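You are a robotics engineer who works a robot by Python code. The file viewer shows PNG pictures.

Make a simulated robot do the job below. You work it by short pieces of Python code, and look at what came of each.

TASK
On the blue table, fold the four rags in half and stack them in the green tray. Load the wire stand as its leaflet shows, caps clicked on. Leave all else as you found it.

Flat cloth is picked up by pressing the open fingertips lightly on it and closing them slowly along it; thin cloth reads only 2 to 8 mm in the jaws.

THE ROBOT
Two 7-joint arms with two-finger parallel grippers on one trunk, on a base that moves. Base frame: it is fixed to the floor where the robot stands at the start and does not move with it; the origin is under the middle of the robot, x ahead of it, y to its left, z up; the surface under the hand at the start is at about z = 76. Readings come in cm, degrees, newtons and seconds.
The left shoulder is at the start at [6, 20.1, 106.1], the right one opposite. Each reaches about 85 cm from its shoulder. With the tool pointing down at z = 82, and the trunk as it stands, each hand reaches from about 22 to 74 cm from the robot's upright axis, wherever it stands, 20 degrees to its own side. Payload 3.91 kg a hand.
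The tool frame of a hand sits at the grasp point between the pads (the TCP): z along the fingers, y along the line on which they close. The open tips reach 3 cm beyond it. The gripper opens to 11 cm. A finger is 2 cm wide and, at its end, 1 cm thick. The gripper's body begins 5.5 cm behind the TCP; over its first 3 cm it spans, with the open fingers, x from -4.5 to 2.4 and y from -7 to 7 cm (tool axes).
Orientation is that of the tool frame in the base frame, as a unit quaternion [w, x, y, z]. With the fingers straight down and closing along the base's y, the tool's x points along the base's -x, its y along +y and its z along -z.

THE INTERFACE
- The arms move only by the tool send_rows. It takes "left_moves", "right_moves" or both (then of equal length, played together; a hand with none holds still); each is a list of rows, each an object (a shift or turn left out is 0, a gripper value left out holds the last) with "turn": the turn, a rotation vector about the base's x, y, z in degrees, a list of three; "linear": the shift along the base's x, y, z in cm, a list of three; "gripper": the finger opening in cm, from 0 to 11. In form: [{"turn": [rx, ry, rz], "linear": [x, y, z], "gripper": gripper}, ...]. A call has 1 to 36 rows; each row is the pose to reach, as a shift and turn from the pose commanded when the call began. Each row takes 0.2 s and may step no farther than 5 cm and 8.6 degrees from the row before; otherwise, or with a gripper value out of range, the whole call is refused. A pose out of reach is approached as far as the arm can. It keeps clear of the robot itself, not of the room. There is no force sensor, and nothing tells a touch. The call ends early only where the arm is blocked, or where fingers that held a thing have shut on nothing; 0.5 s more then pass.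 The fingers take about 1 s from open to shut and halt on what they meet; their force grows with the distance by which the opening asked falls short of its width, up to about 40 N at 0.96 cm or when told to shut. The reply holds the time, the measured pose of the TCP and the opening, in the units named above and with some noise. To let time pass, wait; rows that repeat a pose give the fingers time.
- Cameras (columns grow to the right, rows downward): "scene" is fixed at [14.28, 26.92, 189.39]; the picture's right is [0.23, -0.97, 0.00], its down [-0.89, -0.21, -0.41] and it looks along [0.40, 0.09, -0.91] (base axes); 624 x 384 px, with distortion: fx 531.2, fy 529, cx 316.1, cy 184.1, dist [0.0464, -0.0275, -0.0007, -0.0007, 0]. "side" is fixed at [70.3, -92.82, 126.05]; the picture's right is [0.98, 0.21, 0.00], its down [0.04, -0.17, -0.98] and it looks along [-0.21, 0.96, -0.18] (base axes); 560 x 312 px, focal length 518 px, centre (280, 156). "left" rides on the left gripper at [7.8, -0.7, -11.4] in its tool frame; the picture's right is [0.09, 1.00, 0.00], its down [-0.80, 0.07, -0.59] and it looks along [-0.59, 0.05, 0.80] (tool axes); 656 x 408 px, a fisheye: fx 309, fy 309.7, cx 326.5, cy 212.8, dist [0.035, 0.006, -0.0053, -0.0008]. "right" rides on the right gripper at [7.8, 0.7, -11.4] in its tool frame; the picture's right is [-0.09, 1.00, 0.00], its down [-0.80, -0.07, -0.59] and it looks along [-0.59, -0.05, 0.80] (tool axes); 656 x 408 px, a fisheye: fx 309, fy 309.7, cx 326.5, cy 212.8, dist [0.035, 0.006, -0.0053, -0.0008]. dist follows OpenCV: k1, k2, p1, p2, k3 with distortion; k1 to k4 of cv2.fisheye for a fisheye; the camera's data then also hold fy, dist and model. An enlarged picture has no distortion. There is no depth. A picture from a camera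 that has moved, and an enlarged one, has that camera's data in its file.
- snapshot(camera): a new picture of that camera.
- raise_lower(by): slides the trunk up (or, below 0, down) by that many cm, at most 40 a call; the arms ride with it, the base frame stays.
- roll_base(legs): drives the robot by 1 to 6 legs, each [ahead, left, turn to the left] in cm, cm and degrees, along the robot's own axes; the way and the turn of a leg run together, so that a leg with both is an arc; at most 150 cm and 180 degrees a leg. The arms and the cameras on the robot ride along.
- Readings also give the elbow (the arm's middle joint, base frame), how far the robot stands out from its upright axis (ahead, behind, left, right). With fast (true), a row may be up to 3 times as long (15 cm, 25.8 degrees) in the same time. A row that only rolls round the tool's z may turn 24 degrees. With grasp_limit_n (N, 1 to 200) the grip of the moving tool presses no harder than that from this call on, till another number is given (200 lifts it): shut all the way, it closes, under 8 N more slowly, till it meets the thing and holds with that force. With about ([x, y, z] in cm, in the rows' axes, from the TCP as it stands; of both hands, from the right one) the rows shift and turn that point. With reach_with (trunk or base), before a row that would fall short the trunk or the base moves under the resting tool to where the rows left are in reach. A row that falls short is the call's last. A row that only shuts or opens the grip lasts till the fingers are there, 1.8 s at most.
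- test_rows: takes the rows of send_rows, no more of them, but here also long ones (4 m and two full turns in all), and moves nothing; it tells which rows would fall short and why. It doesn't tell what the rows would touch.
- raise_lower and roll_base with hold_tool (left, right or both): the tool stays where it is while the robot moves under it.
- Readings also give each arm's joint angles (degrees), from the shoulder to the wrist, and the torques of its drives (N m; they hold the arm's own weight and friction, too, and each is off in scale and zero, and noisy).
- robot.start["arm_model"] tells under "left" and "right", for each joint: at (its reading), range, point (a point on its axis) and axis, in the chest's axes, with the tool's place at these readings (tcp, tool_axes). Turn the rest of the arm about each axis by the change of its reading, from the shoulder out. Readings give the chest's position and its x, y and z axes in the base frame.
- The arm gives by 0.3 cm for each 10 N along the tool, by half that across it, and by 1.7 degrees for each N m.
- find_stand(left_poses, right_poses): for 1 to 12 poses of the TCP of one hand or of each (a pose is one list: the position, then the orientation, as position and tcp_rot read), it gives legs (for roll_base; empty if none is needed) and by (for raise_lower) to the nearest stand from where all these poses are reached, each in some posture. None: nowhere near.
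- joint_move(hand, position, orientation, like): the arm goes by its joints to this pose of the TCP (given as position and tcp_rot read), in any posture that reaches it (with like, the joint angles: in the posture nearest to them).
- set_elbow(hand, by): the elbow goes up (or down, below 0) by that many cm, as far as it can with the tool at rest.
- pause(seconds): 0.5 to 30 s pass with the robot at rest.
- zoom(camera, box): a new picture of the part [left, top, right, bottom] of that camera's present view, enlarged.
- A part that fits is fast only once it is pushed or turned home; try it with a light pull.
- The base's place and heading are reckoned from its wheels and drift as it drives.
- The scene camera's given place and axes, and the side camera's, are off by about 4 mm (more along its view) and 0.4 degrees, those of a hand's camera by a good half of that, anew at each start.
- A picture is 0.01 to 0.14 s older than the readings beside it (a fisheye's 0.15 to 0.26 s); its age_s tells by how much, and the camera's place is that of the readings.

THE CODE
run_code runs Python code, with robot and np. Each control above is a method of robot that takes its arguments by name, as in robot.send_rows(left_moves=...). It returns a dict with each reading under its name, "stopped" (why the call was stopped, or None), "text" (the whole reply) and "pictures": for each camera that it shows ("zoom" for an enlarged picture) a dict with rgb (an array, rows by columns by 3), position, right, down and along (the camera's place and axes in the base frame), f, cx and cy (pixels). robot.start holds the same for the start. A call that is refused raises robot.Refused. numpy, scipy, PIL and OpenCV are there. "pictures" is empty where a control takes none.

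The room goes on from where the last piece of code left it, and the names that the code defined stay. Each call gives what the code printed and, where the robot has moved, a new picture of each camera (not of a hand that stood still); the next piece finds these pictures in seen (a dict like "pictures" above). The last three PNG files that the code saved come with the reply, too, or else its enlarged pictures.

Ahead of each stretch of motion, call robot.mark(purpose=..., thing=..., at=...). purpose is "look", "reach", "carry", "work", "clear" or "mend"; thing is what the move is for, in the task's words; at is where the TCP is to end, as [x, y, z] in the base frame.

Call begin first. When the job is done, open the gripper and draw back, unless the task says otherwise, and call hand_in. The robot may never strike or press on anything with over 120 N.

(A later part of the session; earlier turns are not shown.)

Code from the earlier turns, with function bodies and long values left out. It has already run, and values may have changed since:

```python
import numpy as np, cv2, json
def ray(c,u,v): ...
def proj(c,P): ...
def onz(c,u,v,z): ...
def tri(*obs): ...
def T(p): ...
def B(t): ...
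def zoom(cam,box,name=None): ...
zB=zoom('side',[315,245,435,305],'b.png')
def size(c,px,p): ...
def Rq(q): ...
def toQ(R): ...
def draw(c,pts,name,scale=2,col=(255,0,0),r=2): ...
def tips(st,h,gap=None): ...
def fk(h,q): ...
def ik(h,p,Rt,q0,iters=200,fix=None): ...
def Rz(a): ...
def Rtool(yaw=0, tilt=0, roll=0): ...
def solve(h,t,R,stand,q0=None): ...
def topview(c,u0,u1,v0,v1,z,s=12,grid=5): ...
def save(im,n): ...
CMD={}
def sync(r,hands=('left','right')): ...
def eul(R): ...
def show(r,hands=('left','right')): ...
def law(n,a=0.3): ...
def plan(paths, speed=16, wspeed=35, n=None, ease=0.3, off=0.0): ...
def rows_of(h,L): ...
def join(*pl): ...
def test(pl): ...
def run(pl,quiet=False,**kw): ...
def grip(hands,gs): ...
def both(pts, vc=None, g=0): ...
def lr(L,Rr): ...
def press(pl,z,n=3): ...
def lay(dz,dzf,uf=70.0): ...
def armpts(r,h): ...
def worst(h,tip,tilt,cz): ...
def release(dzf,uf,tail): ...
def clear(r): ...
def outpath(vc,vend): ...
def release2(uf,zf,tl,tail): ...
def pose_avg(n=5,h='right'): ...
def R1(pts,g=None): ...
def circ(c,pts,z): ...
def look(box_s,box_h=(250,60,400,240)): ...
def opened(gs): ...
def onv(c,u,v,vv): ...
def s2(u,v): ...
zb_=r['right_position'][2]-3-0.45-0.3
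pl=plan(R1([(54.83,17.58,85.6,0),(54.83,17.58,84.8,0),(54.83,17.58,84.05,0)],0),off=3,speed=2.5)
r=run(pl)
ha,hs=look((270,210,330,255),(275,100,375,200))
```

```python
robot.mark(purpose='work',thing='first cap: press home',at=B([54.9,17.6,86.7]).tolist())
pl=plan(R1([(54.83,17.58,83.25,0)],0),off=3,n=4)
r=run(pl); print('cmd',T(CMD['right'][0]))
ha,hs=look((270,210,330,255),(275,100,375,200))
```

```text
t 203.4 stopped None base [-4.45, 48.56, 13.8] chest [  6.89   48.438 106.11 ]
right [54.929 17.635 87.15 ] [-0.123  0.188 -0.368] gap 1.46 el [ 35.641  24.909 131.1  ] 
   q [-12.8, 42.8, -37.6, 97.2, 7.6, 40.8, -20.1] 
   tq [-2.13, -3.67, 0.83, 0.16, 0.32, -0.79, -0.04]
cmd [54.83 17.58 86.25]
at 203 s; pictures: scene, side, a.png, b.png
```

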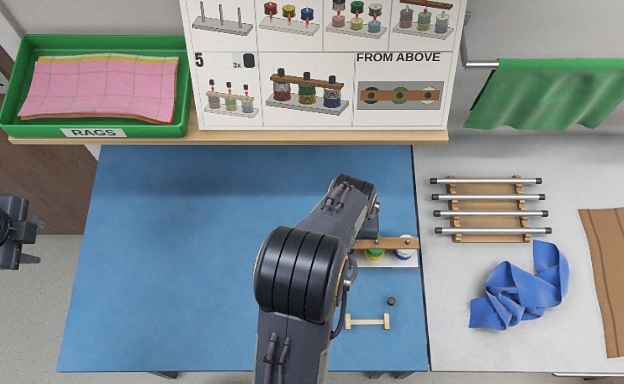

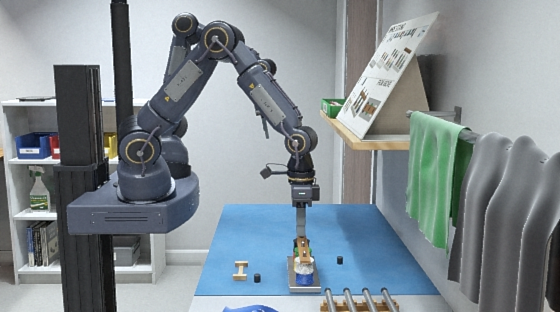

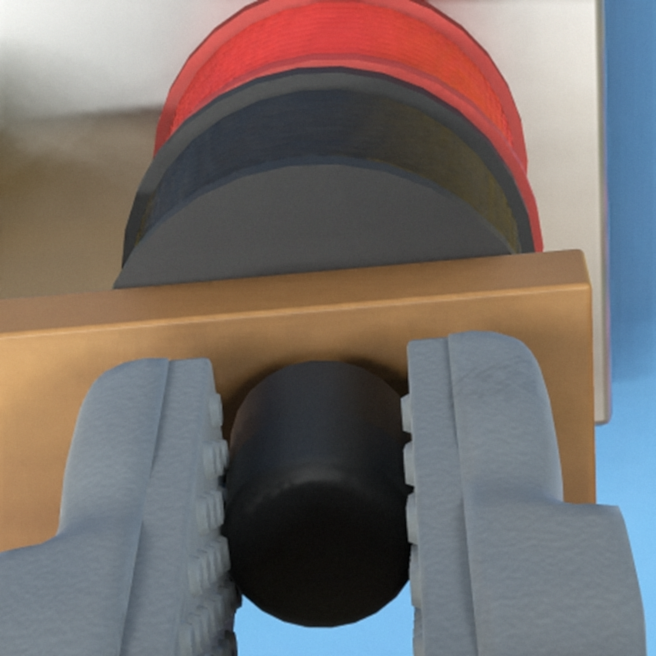

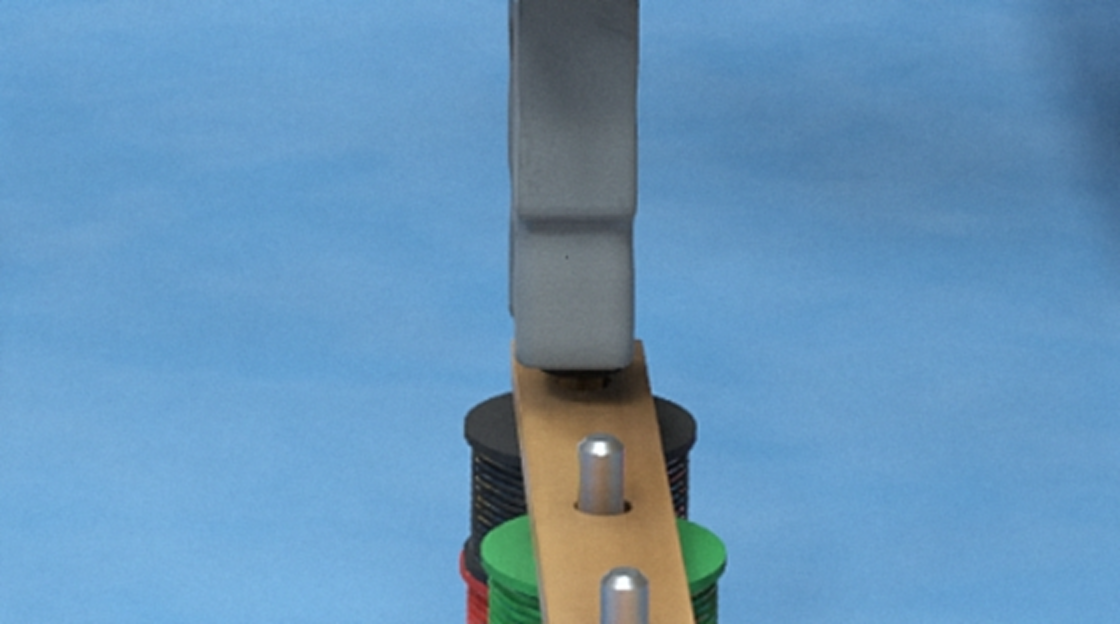

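```python
z1=zoom('scene',[255,55,359,119]); 
save(cv2.resize(z1['rgb'],None,fx=2,fy=2,interpolation=cv2.INTER_CUBIC),'a.png')
z2=zoom('scene',[190,62,294,126]); 
save(cv2.resize(z2['rgb'][60:340,40:440],None,fx=3,fy=3,interpolation=cv2.INTER_CUBIC),'b.png')
```

```text
at 203 s; pictures: a.png, b.png
```

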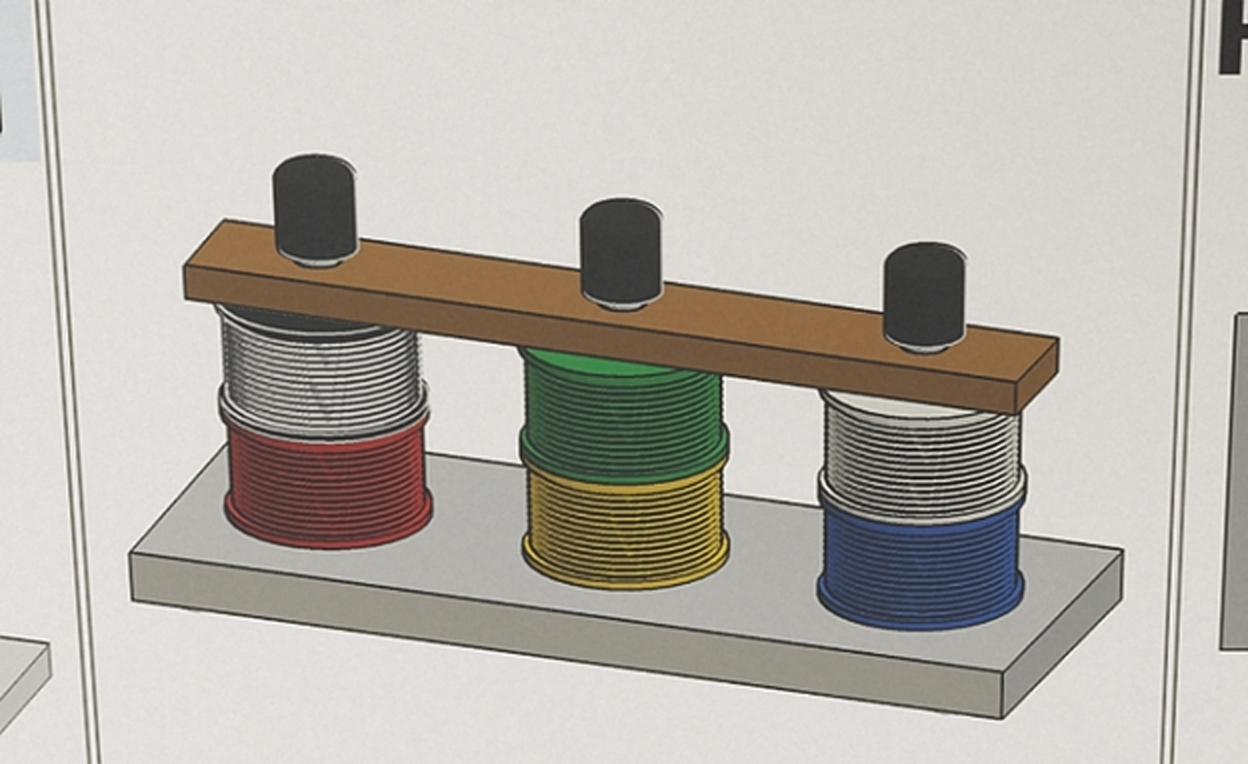

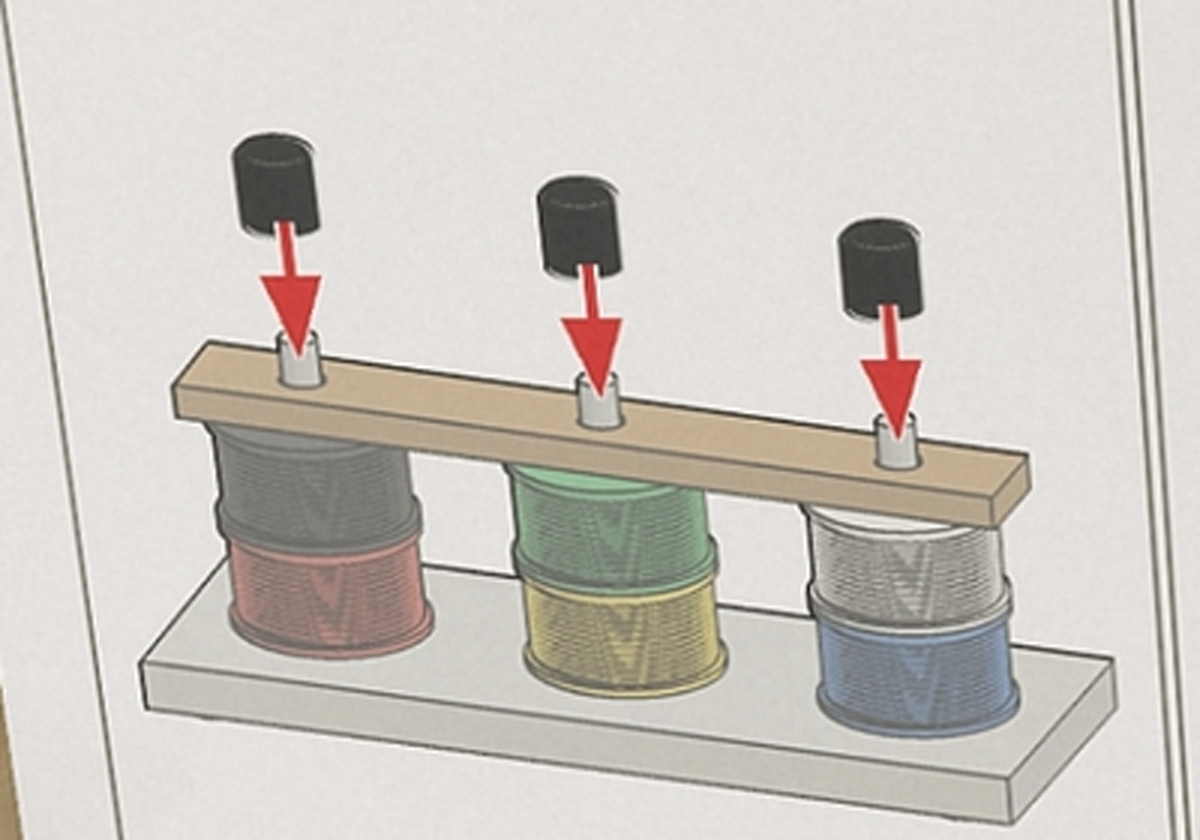

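```python
hs_prev=hs
pl=plan(R1([(54.83,17.58,82.55,0)],0),off=3,n=3)
r=run(pl); print('cmd',T(CMD['right'][0]))
ha,hs=look((270,210,330,255),(275,100,375,200))
def crop(z,b,s=5): return cv2.resize(z['rgb'][b[1]:b[3],b[0]:b[2]],None,fx=s,fy=s,interpolation=cv2.INTER_CUBIC)
save(np.hstack([crop(hs_prev,(240,150,350,240)),crop(hs,(240,150,350,240))]),'c.png')
```

```text
t 204.3 stopped None base [-4.44, 48.56, 13.8] chest [  6.902  48.445 106.08 ]
right [54.978 17.624 86.52 ] [-0.01   0.416 -0.394] gap 1.46 el [ 35.91   24.743 130.8  ] 
   q [-12.1, 43.5, -37.1, 97.3, 7.9, 39.8, -20.4] 
   tq [-2.22, -2.99, 0.14, 0.76, 0.21, -0.33, 0.07]
cmd [54.83 17.58 85.55]
at 204 s; pictures: scene, right, side, a.png, b.png, c.png
```

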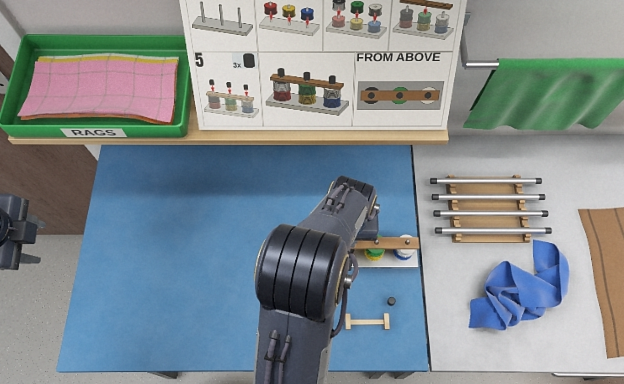

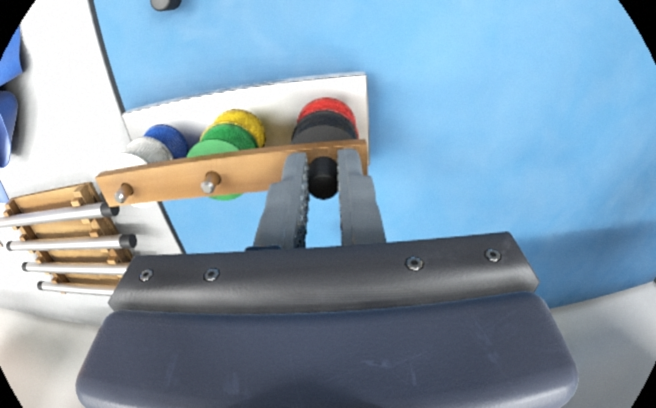

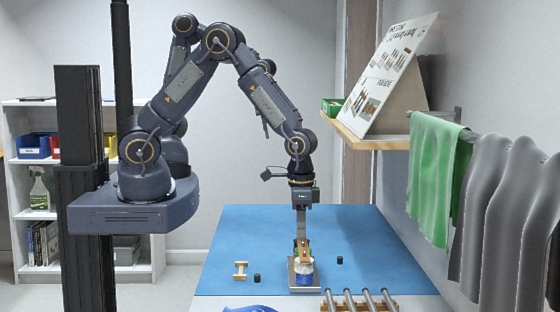

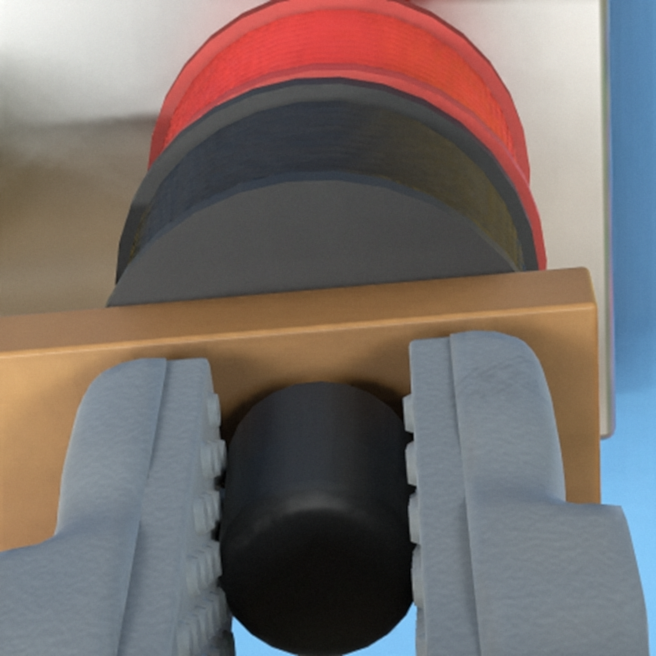

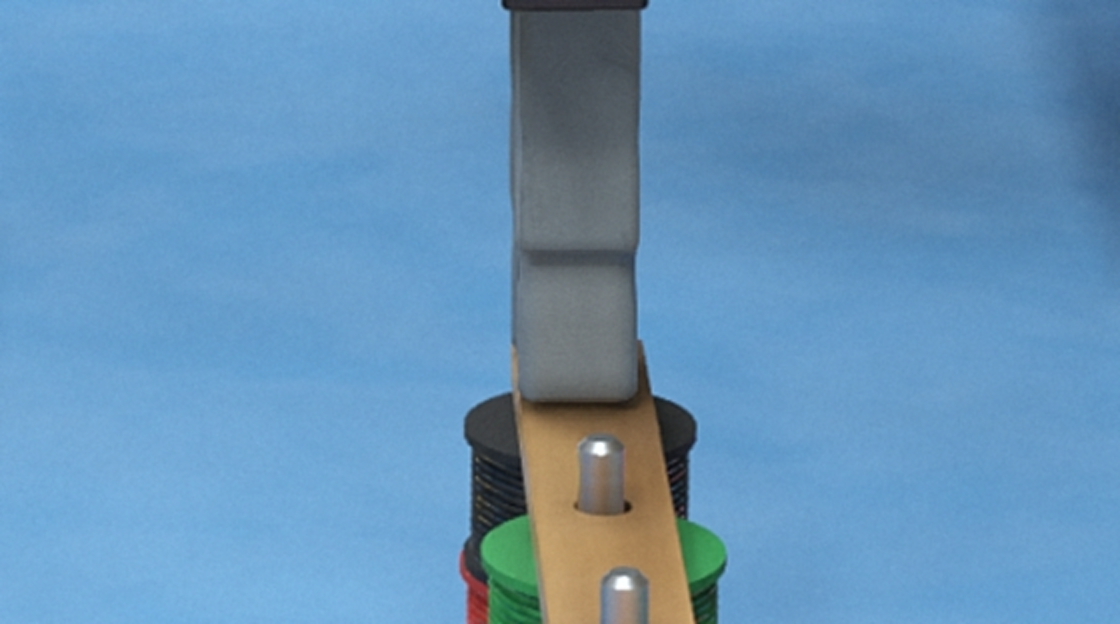

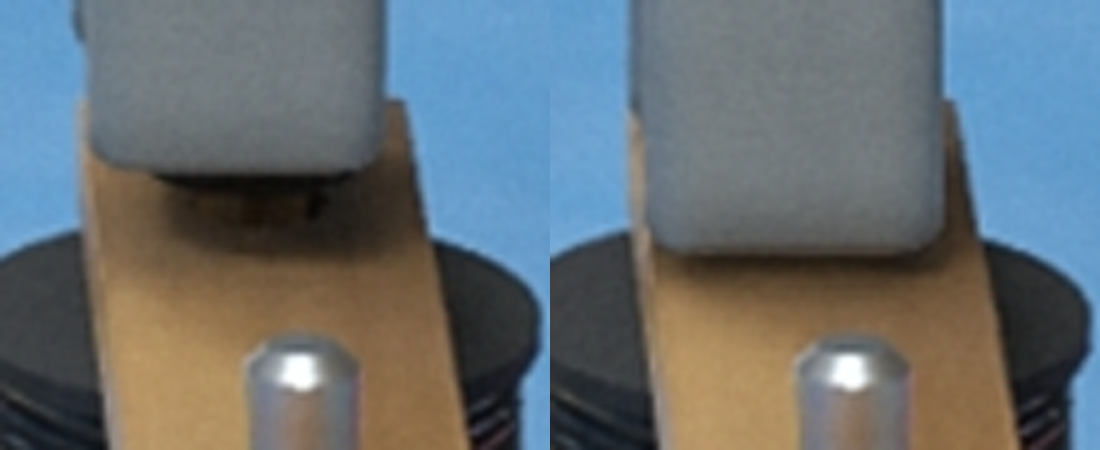

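```python
robot.mark(purpose='work',thing='first cap: light pull',at=B([54.9,17.6,86.95]).tolist())
hs_prev=hs; ha_prev=ha
pl=plan(R1([(54.88,17.57,83.95,0)],0),off=3,n=5)
r=run(pl); print('cmd',T(CMD['right'][0]))
ha,hs=look((270,210,330,255),(275,100,375,200))
zoom('side',[270,245,340,300],'c.png');
```

```text
t 205.6 stopped None base [-4.44, 48.56, 13.8] chest [  7.132  48.33  106.04 ]
right [54.956 17.619 86.52 ] [-0.122 -0.154 -0.328] gap 1.44 el [ 35.813  24.766 130.9  ] 
   q [-12.4, 43.2, -37.2, 97.4, 7.6, 40.4, -20.1] 
   tq [-6.54, -16.13, -1.39, -5.1, -0.23, 0.16, 0.01]
cmd [54.88 17.57 86.95]
at 206 s; pictures: scene, side, a.png, b.png, c.png
```

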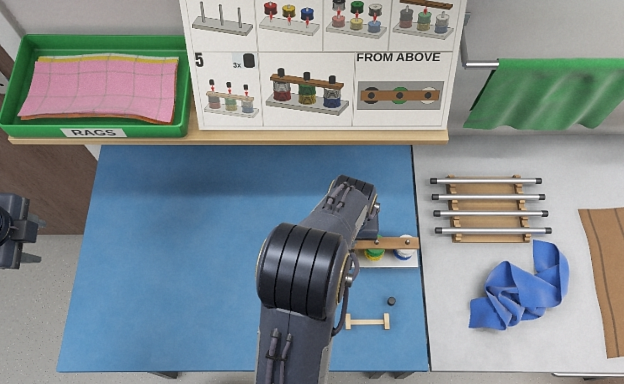

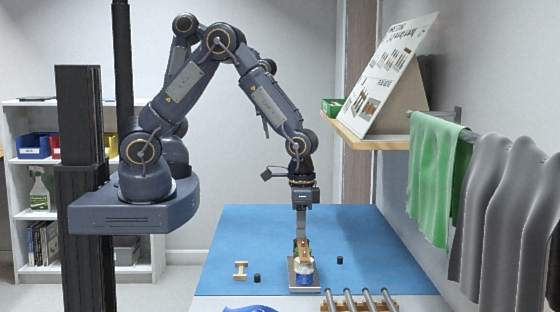

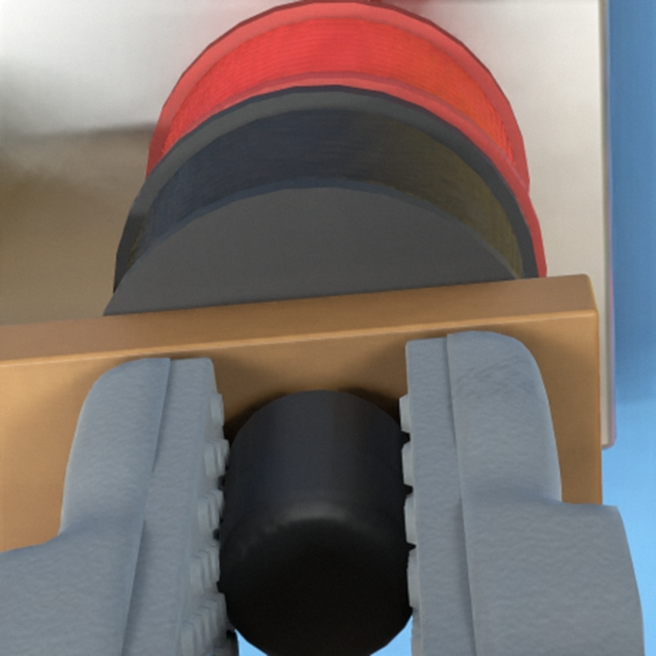

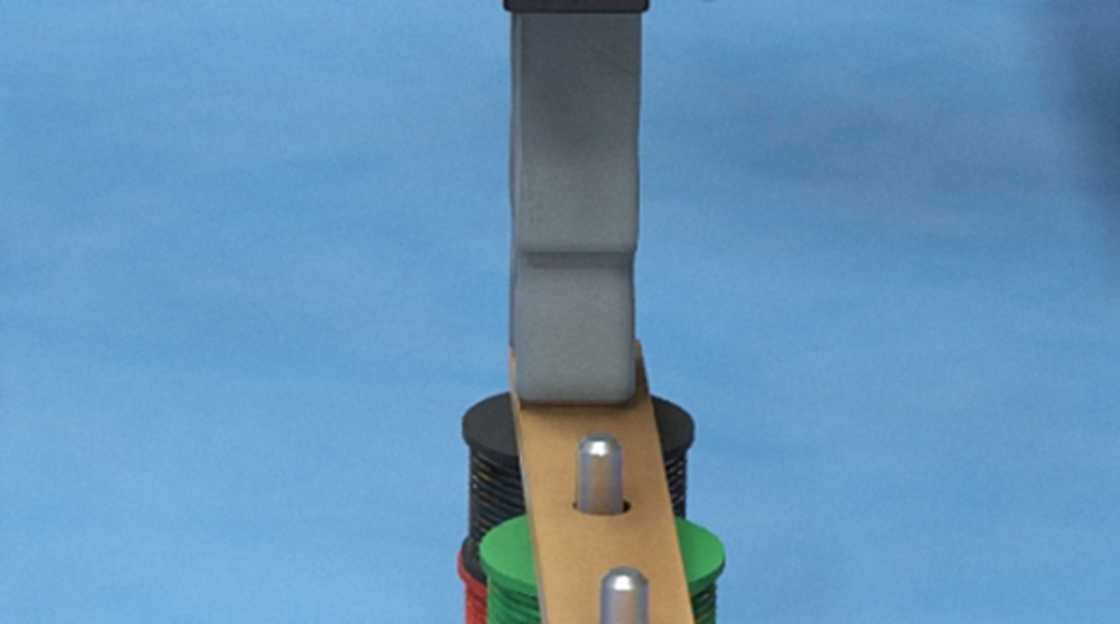

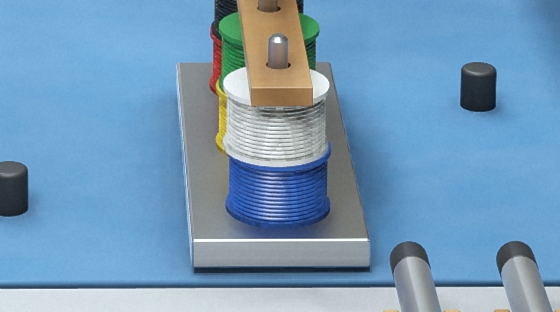

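```python
robot.mark(purpose='clear',thing='first cap',at=B([54,17,90]).tolist())
p0=plan(R1([(54.88,17.57,83.65,0)],3.2),off=3,n=1); p0['right']=[(p,R,3.2) for p,R,g in p0['right']]
r=run(p0,quiet=True)
robot.mark(purpose='reach',thing='second cap',at=B([44.35,7.8,79.4]).tolist())
pl=plan(R1([(54.8,17.55,85.6,0),(53.3,16.3,86.9,0),(47,10.3,84.5,0),(44.5,7.9,80,0),(44.35,7.77,78,0),(44.35,7.77,76.5,0)],3.3),off=3,speed=11,ease=0.4)
r=run(pl)
ha,hs=look((225,218,325,290),(265,100,385,220))
zoom('side',[270,210,330,255],'c.png');
```

```text
t 209.5 stopped None base [-4.44, 48.56, 13.8] chest [  7.047  48.319 106.09 ]
right [44.43   7.795 79.4  ] [-0.122 -0.254 -0.201] gap 3.23 el [ 35.209  16.074 128.7  ] 
   q [10.3, 41.1, -32.3, 109.1, 9.5, 23.2, -41.1] 
   tq [-5.18, -13.62, -1.18, -1.48, 0.07, 0.11, 0.01]
at 210 s; pictures: scene, right, side, a.png, b.png, c.png
```

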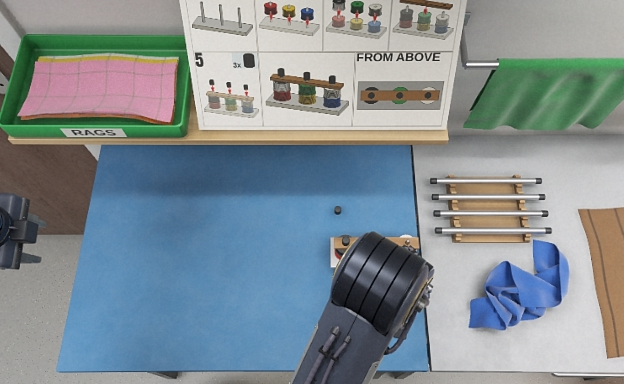

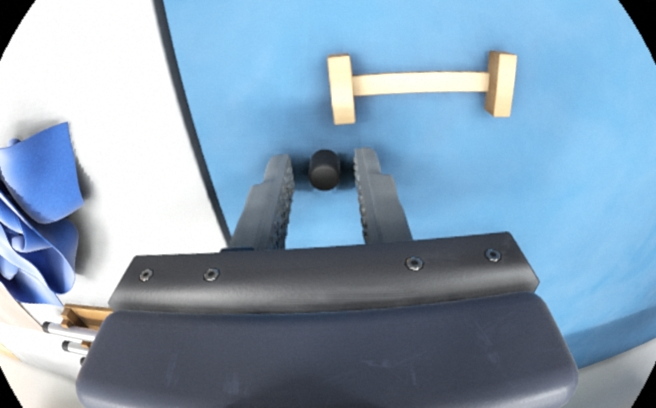

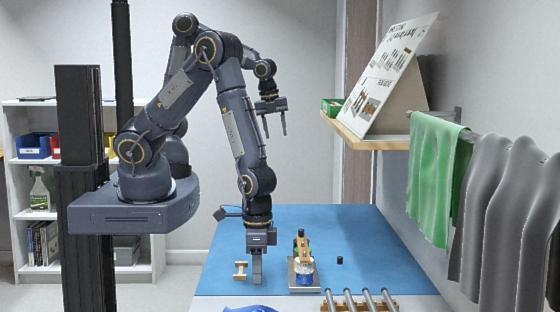

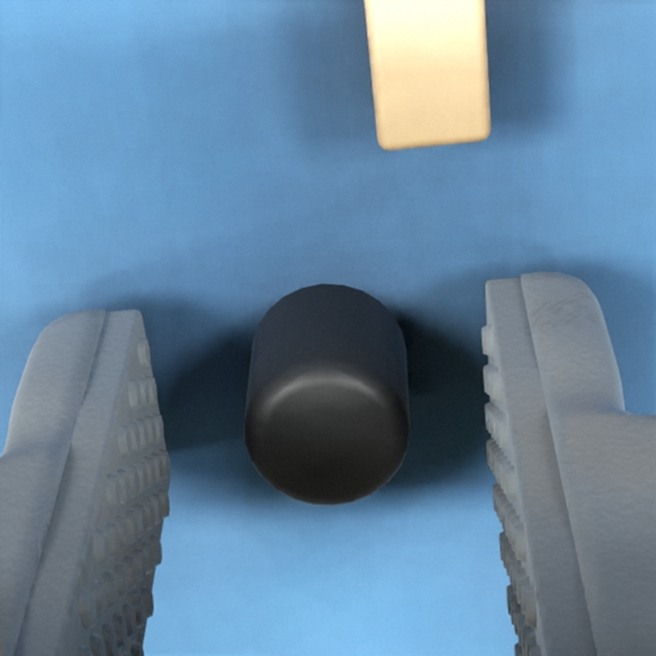

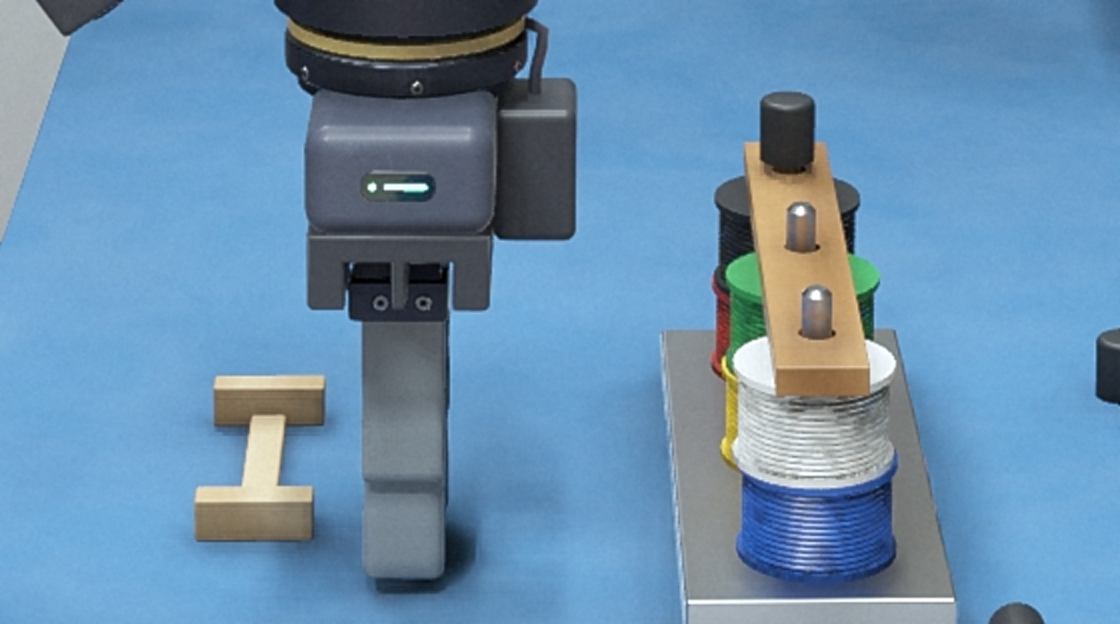

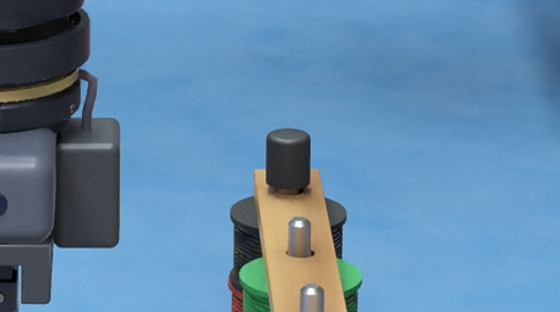

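```python
r=run(grip(['right'],[1.7,0.0]),grasp_limit_n=40)
z0=r['right_position'][2]
if 1.3<r['right_finger_gap']<1.7:
    robot.mark(purpose='carry',thing='second cap onto the right rod',at=B([55.1,4.8,87.1]).tolist())
    pl=plan(R1([(44.9,7.6,80,0),(49,6.4,85.6,0),(53.3,5.1,87.0,0),(55.07,4.77,86.7,0)],0),off=3,speed=11,ease=0.45)
    r=run(pl)
    ha,hs=look((275,220,335,265),(275,100,375,200))
```

```text
t 210.7 stopped None base [-4.44, 48.56, 13.8] chest [  7.047  48.319 106.1  ]
right [44.387  7.785 79.4  ] [-0.122 -0.254 -0.201] gap 1.46 el [ 35.209  16.074 128.7  ] 
   q [10.3, 41.1, -32.3, 109.1, 9.4, 23.3, -41.1] 
   tq [-4.46, -12.97, -0.91, -1.81, -0.07, 0.02, 0.02]
t 213.1 stopped None base [-4.44, 48.56, 13.8] chest [  7.057  48.317 106.1  ]
right [55.117  4.792 89.58 ] [-0.122 -0.127 -0.101] gap 1.46 el [ 34.911  18.301 130.   ] 
   q [3.9, 39.9, -36.0, 84.6, 6.4, 50.6, -33.6] 
   tq [-5.46, -14.21, -0.58, -4.48, 0.05, -0.14, 0.02]
at 213 s; pictures: scene, right, side, a.png, b.png
```

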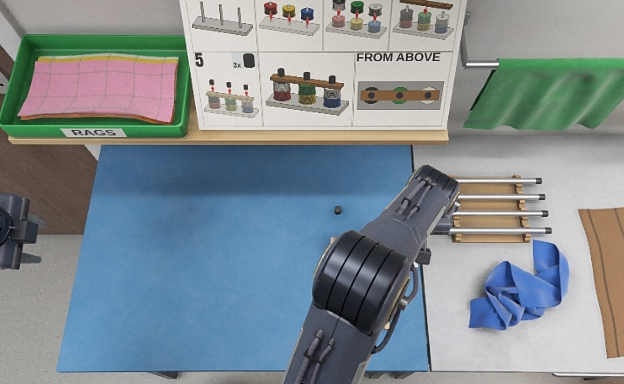

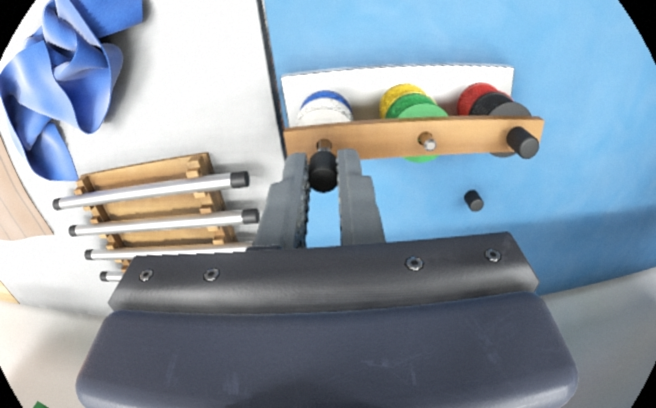

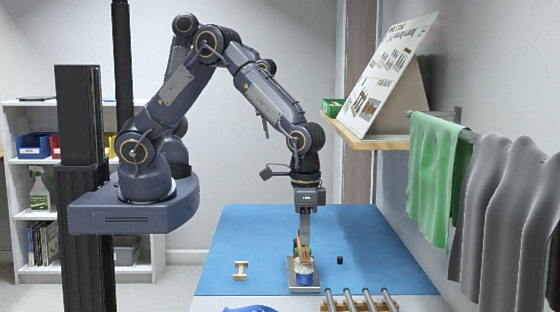

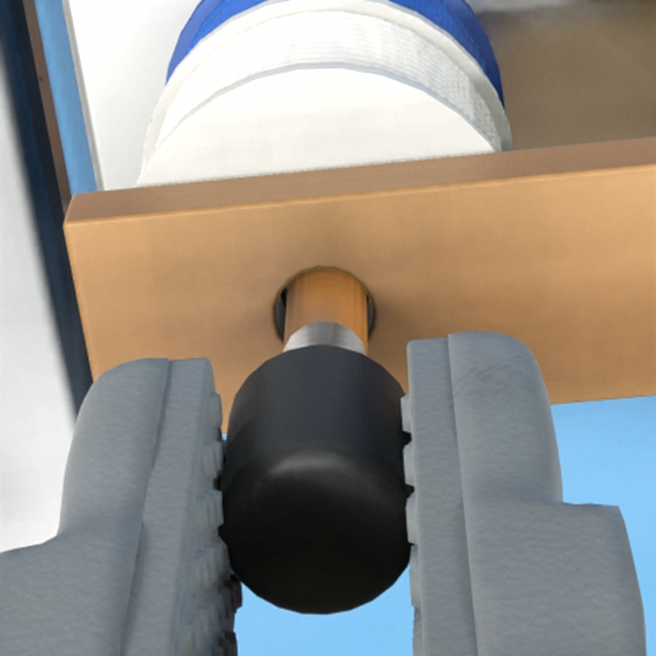

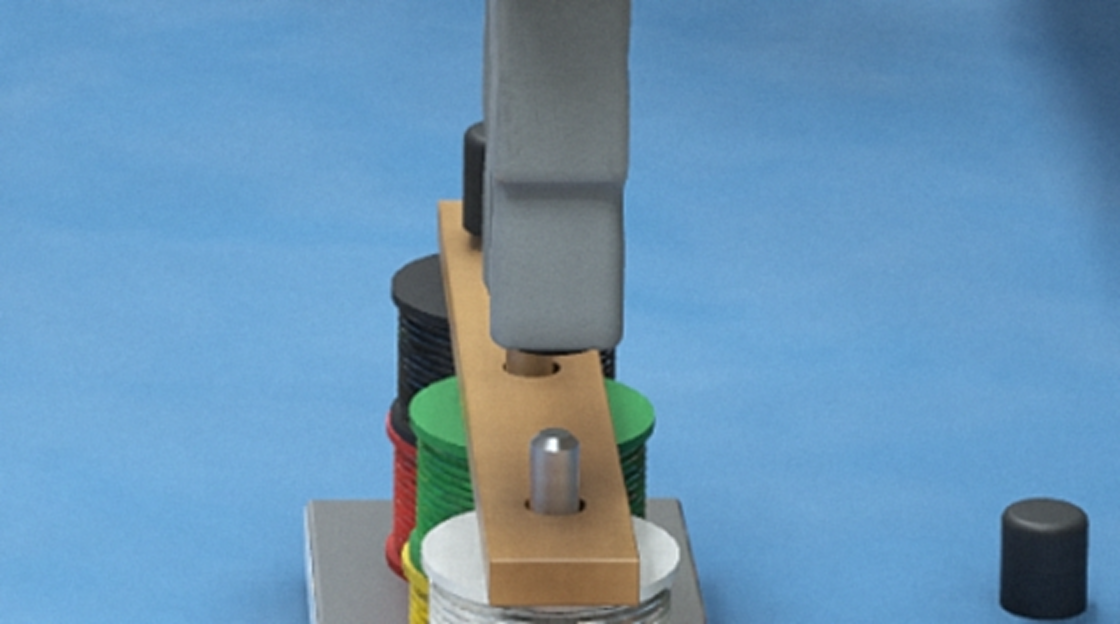

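```python
zb_=76+r['right_position'][2]-z0-0.3
print('rod',circ(ha,[(283,352),(367,352),(326,322),(296,332),(355,331)],84.05))
print('cap bottom',circ(ha,[(325,345),(268,362),(380,364),(242,387),(398,383),(231,412)],zb_))
print('side cap',onv(hs,*s2(554,335),3.9),'rod',onv(hs,*s2(555.5,436),3.9),'finger',onv(hs,*s2(556.5,335),2.17))
```

```text
rod (array([55.333,  4.631]), 0.825)
cap bottom (array([55.113,  4.633]), 1.6)
side cap [54.812  3.9   85.961] rod [54.851  3.9   84.248] finger [54.733  2.17  86.589]
at 213 s; pictures: none, as the robot has not moved
```

```python
pl=plan(R1([(55.17,4.77,85.6,0),(55.17,4.77,84.8,0),(55.17,4.77,84.1,0)],0),off=3,speed=2.5)
r=run(pl); print('cmd',T(CMD['right'][0]),'cap bottom',76+r['right_position'][2]-z0)
ha,hs=look((275,220,335,265),(275,100,375,200))
```

```text
t 214.7 stopped None base [-4.44, 48.56, 13.8] chest [  7.032  48.343 106.05 ]
right [55.211  4.8   87.19 ] [-0.008 -0.026 -0.228] gap 1.46 el [ 36.147  18.319 128.7  ] 
   q [4.8, 42.8, -36.2, 84.8, 8.7, 47.8, -35.2] 
   tq [-4.23, -11.86, -0.66, -3.9, 0.07, -0.24, -0.03]
cmd [55.17  4.77 87.1 ] cap bottom 83.78999999999999
at 215 s; pictures: scene, right, side, a.png, b.png
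```

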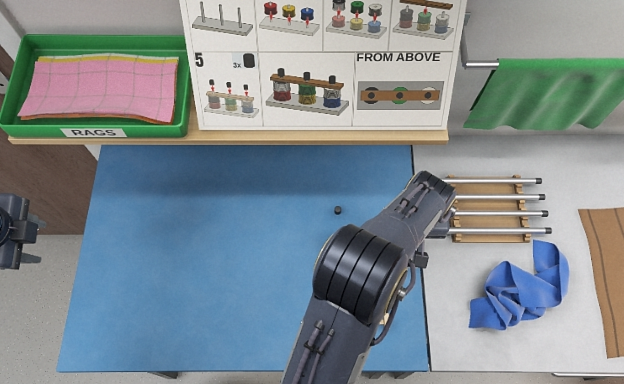

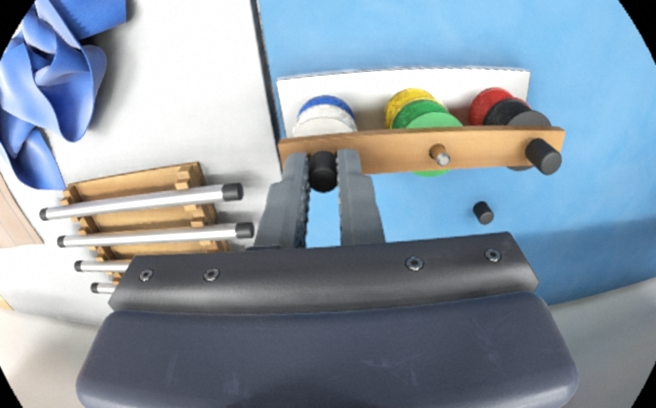

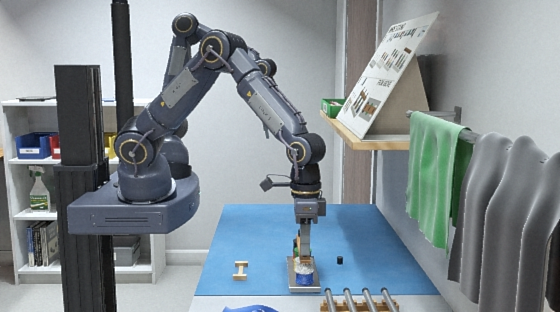

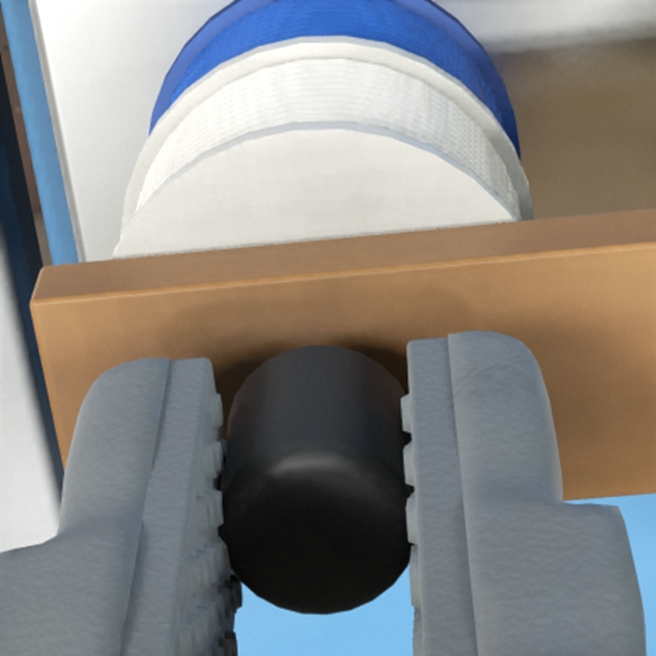

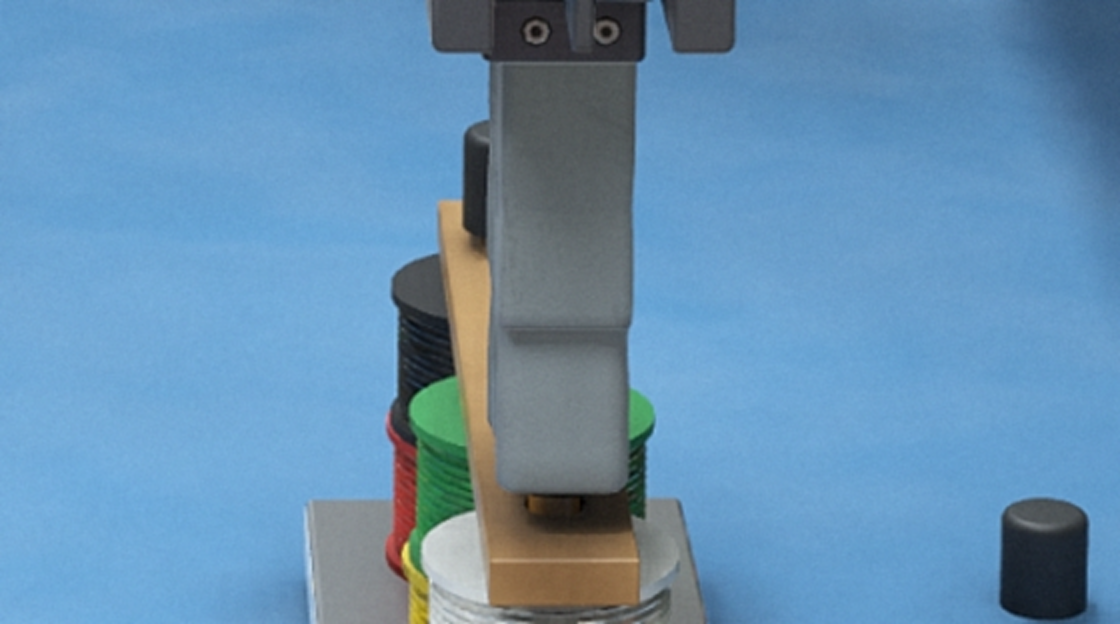

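```python
robot.mark(purpose='work',thing='second cap: press home',at=B([55.2,4.8,87.05]).tolist())
r=run(plan(R1([(55.15,4.77,83.05,0)],0),off=3,n=5)); print('cap bottom if unslipped',76+r['right_position'][2]-z0)
zp=r['right_position'][2]
ha1,hs1=look((275,220,335,265),(275,100,375,200))
robot.mark(purpose='work',thing='second cap: light pull',at=B([55.2,4.8,zp+0.3]).tolist())
r=run(plan(R1([(55.17,4.77,zp-3+0.4,0)],0),off=3,n=5)); print('cmd',T(CMD['right'][0]))
ha,hs=look((275,220,335,265),(275,100,375,200))
save(np.hstack([crop(hs1,(220,200,340,290)),crop(hs,(220,200,340,290))]),'c.png')
```

```text
t 215.8 stopped None base [-4.45, 48.56, 13.8] chest [  6.893  48.448 106.07 ]
right [55.177  4.829 87.08 ] [-0.122 -0.04  -0.342] gap 1.46 el [ 36.342  18.273 128.5  ] 
   q [5.1, 43.2, -36.1, 84.6, 8.7, 47.6, -35.2] 
   tq [-1.89, -4.1, 0.64, 0.05, 0.31, -1.0, -0.05]
cap bottom if unslipped 83.67999999999998
t 217.0 stopped None base [-4.44, 48.56, 13.8] chest [  7.091  48.288 106.   ]
right [55.196  4.825 87.08 ] [-0.122 -0.342  0.04 ] gap 1.46 el [ 36.245  18.296 128.6  ] 
   q [4.9, 42.8, -36.1, 84.7, 8.5, 48.1, -35.0] 
   tq [-6.73, -18.55, -0.86, -6.34, 0.03, -0.55, -0.04]
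cmd [55.17  4.77 87.48]
at 217 s; pictures: scene, side, a.png, b.png, c.png
```

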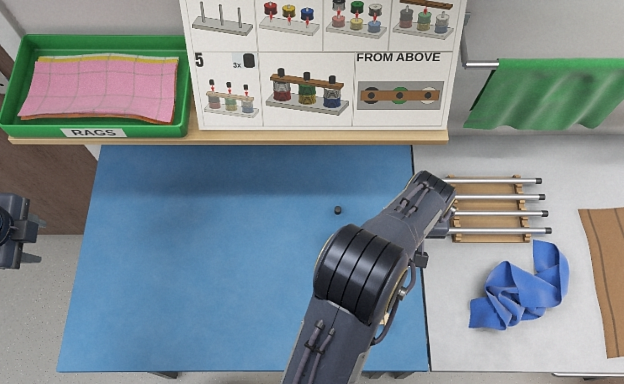

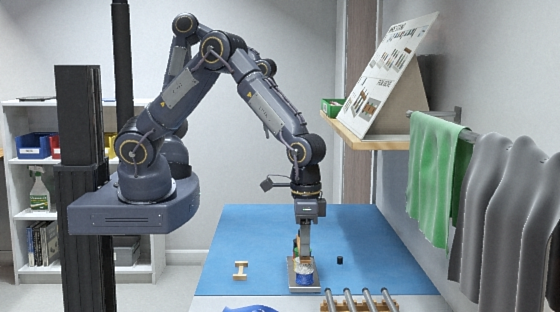

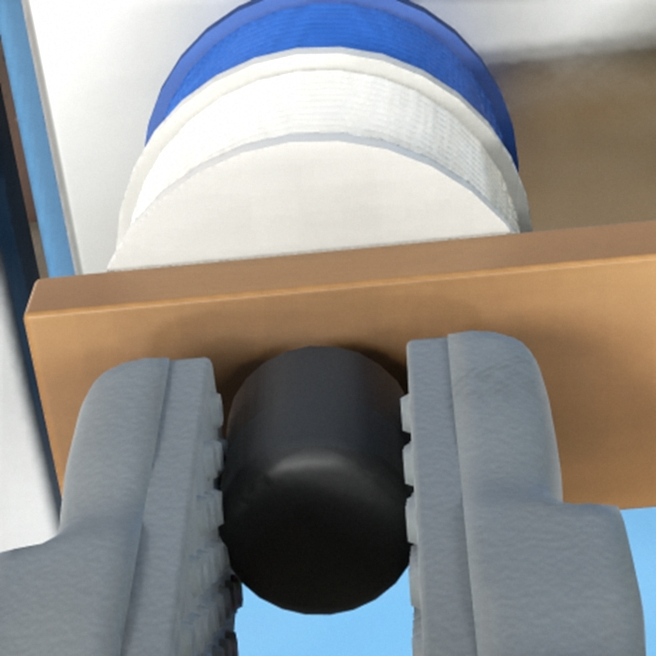

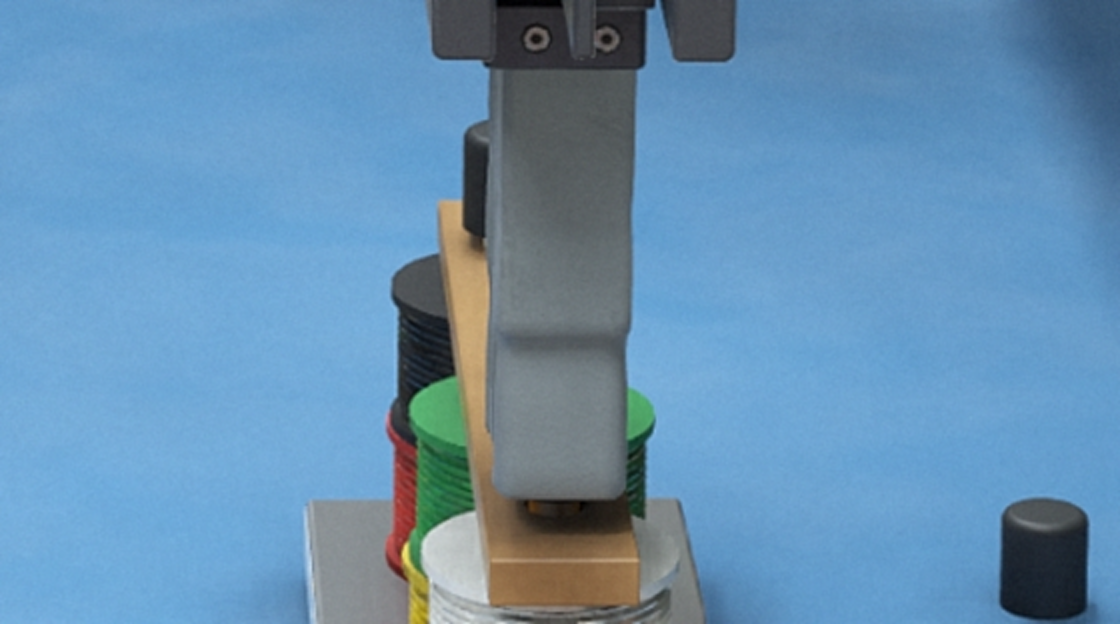

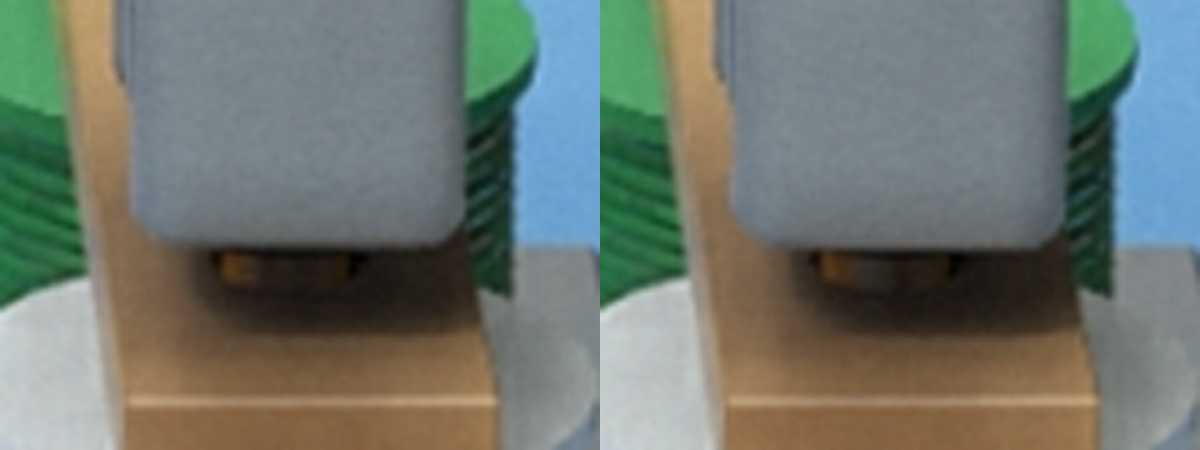

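```python
print('cap3 side',onv(zB,117,90,18.03))
robot.mark(purpose='clear',thing='second cap',at=B([56,6,90]).tolist())
p0=plan(R1([(55.17,4.77,84.2,0)],3.2),off=3,n=1); p0['right']=[(p,R,3.2) for p,R,g in p0['right']]
r=run(p0,quiet=True)
robot.mark(purpose='reach',thing='third cap',at=B([64.7,18.9,79.5]).tolist())
pl=plan(R1([(55.25,4.8,86,0),(56.6,6.5,87.2,3),(60,13,86.3,8),(63,18,82.3,8),(64.8,18.9,79,8),(65.1,18.9,76.62,8)],3.3),off=3,speed=11,ease=0.4)
t=test(pl)
if 'every row' in t['text']:
    r=run(pl); clear(r)
    ha,hs=look((280,215,370,285),(265,100,385,220))
```

```text
cap3 side [64.865 18.03  76.305]
15 rows; every row is in reach
t 221.2 stopped None base [-4.44, 48.56, 13.8] chest [  7.098  48.358 106.11 ]
right [64.794 18.964 79.49 ] [-0.105  7.953 -0.121] gap 3.25 el [ 42.086  25.234 123.3  ] 
   q [-5.3, 59.2, -31.2, 79.7, 14.4, 33.9, -20.9] 
   tq [-6.47, -16.85, -0.66, -3.74, -0.01, -0.19, 0.0]
left axis to shelf 24.4
right axis to shelf 7.6
at 221 s; pictures: scene, right, side, a.png, b.png
```

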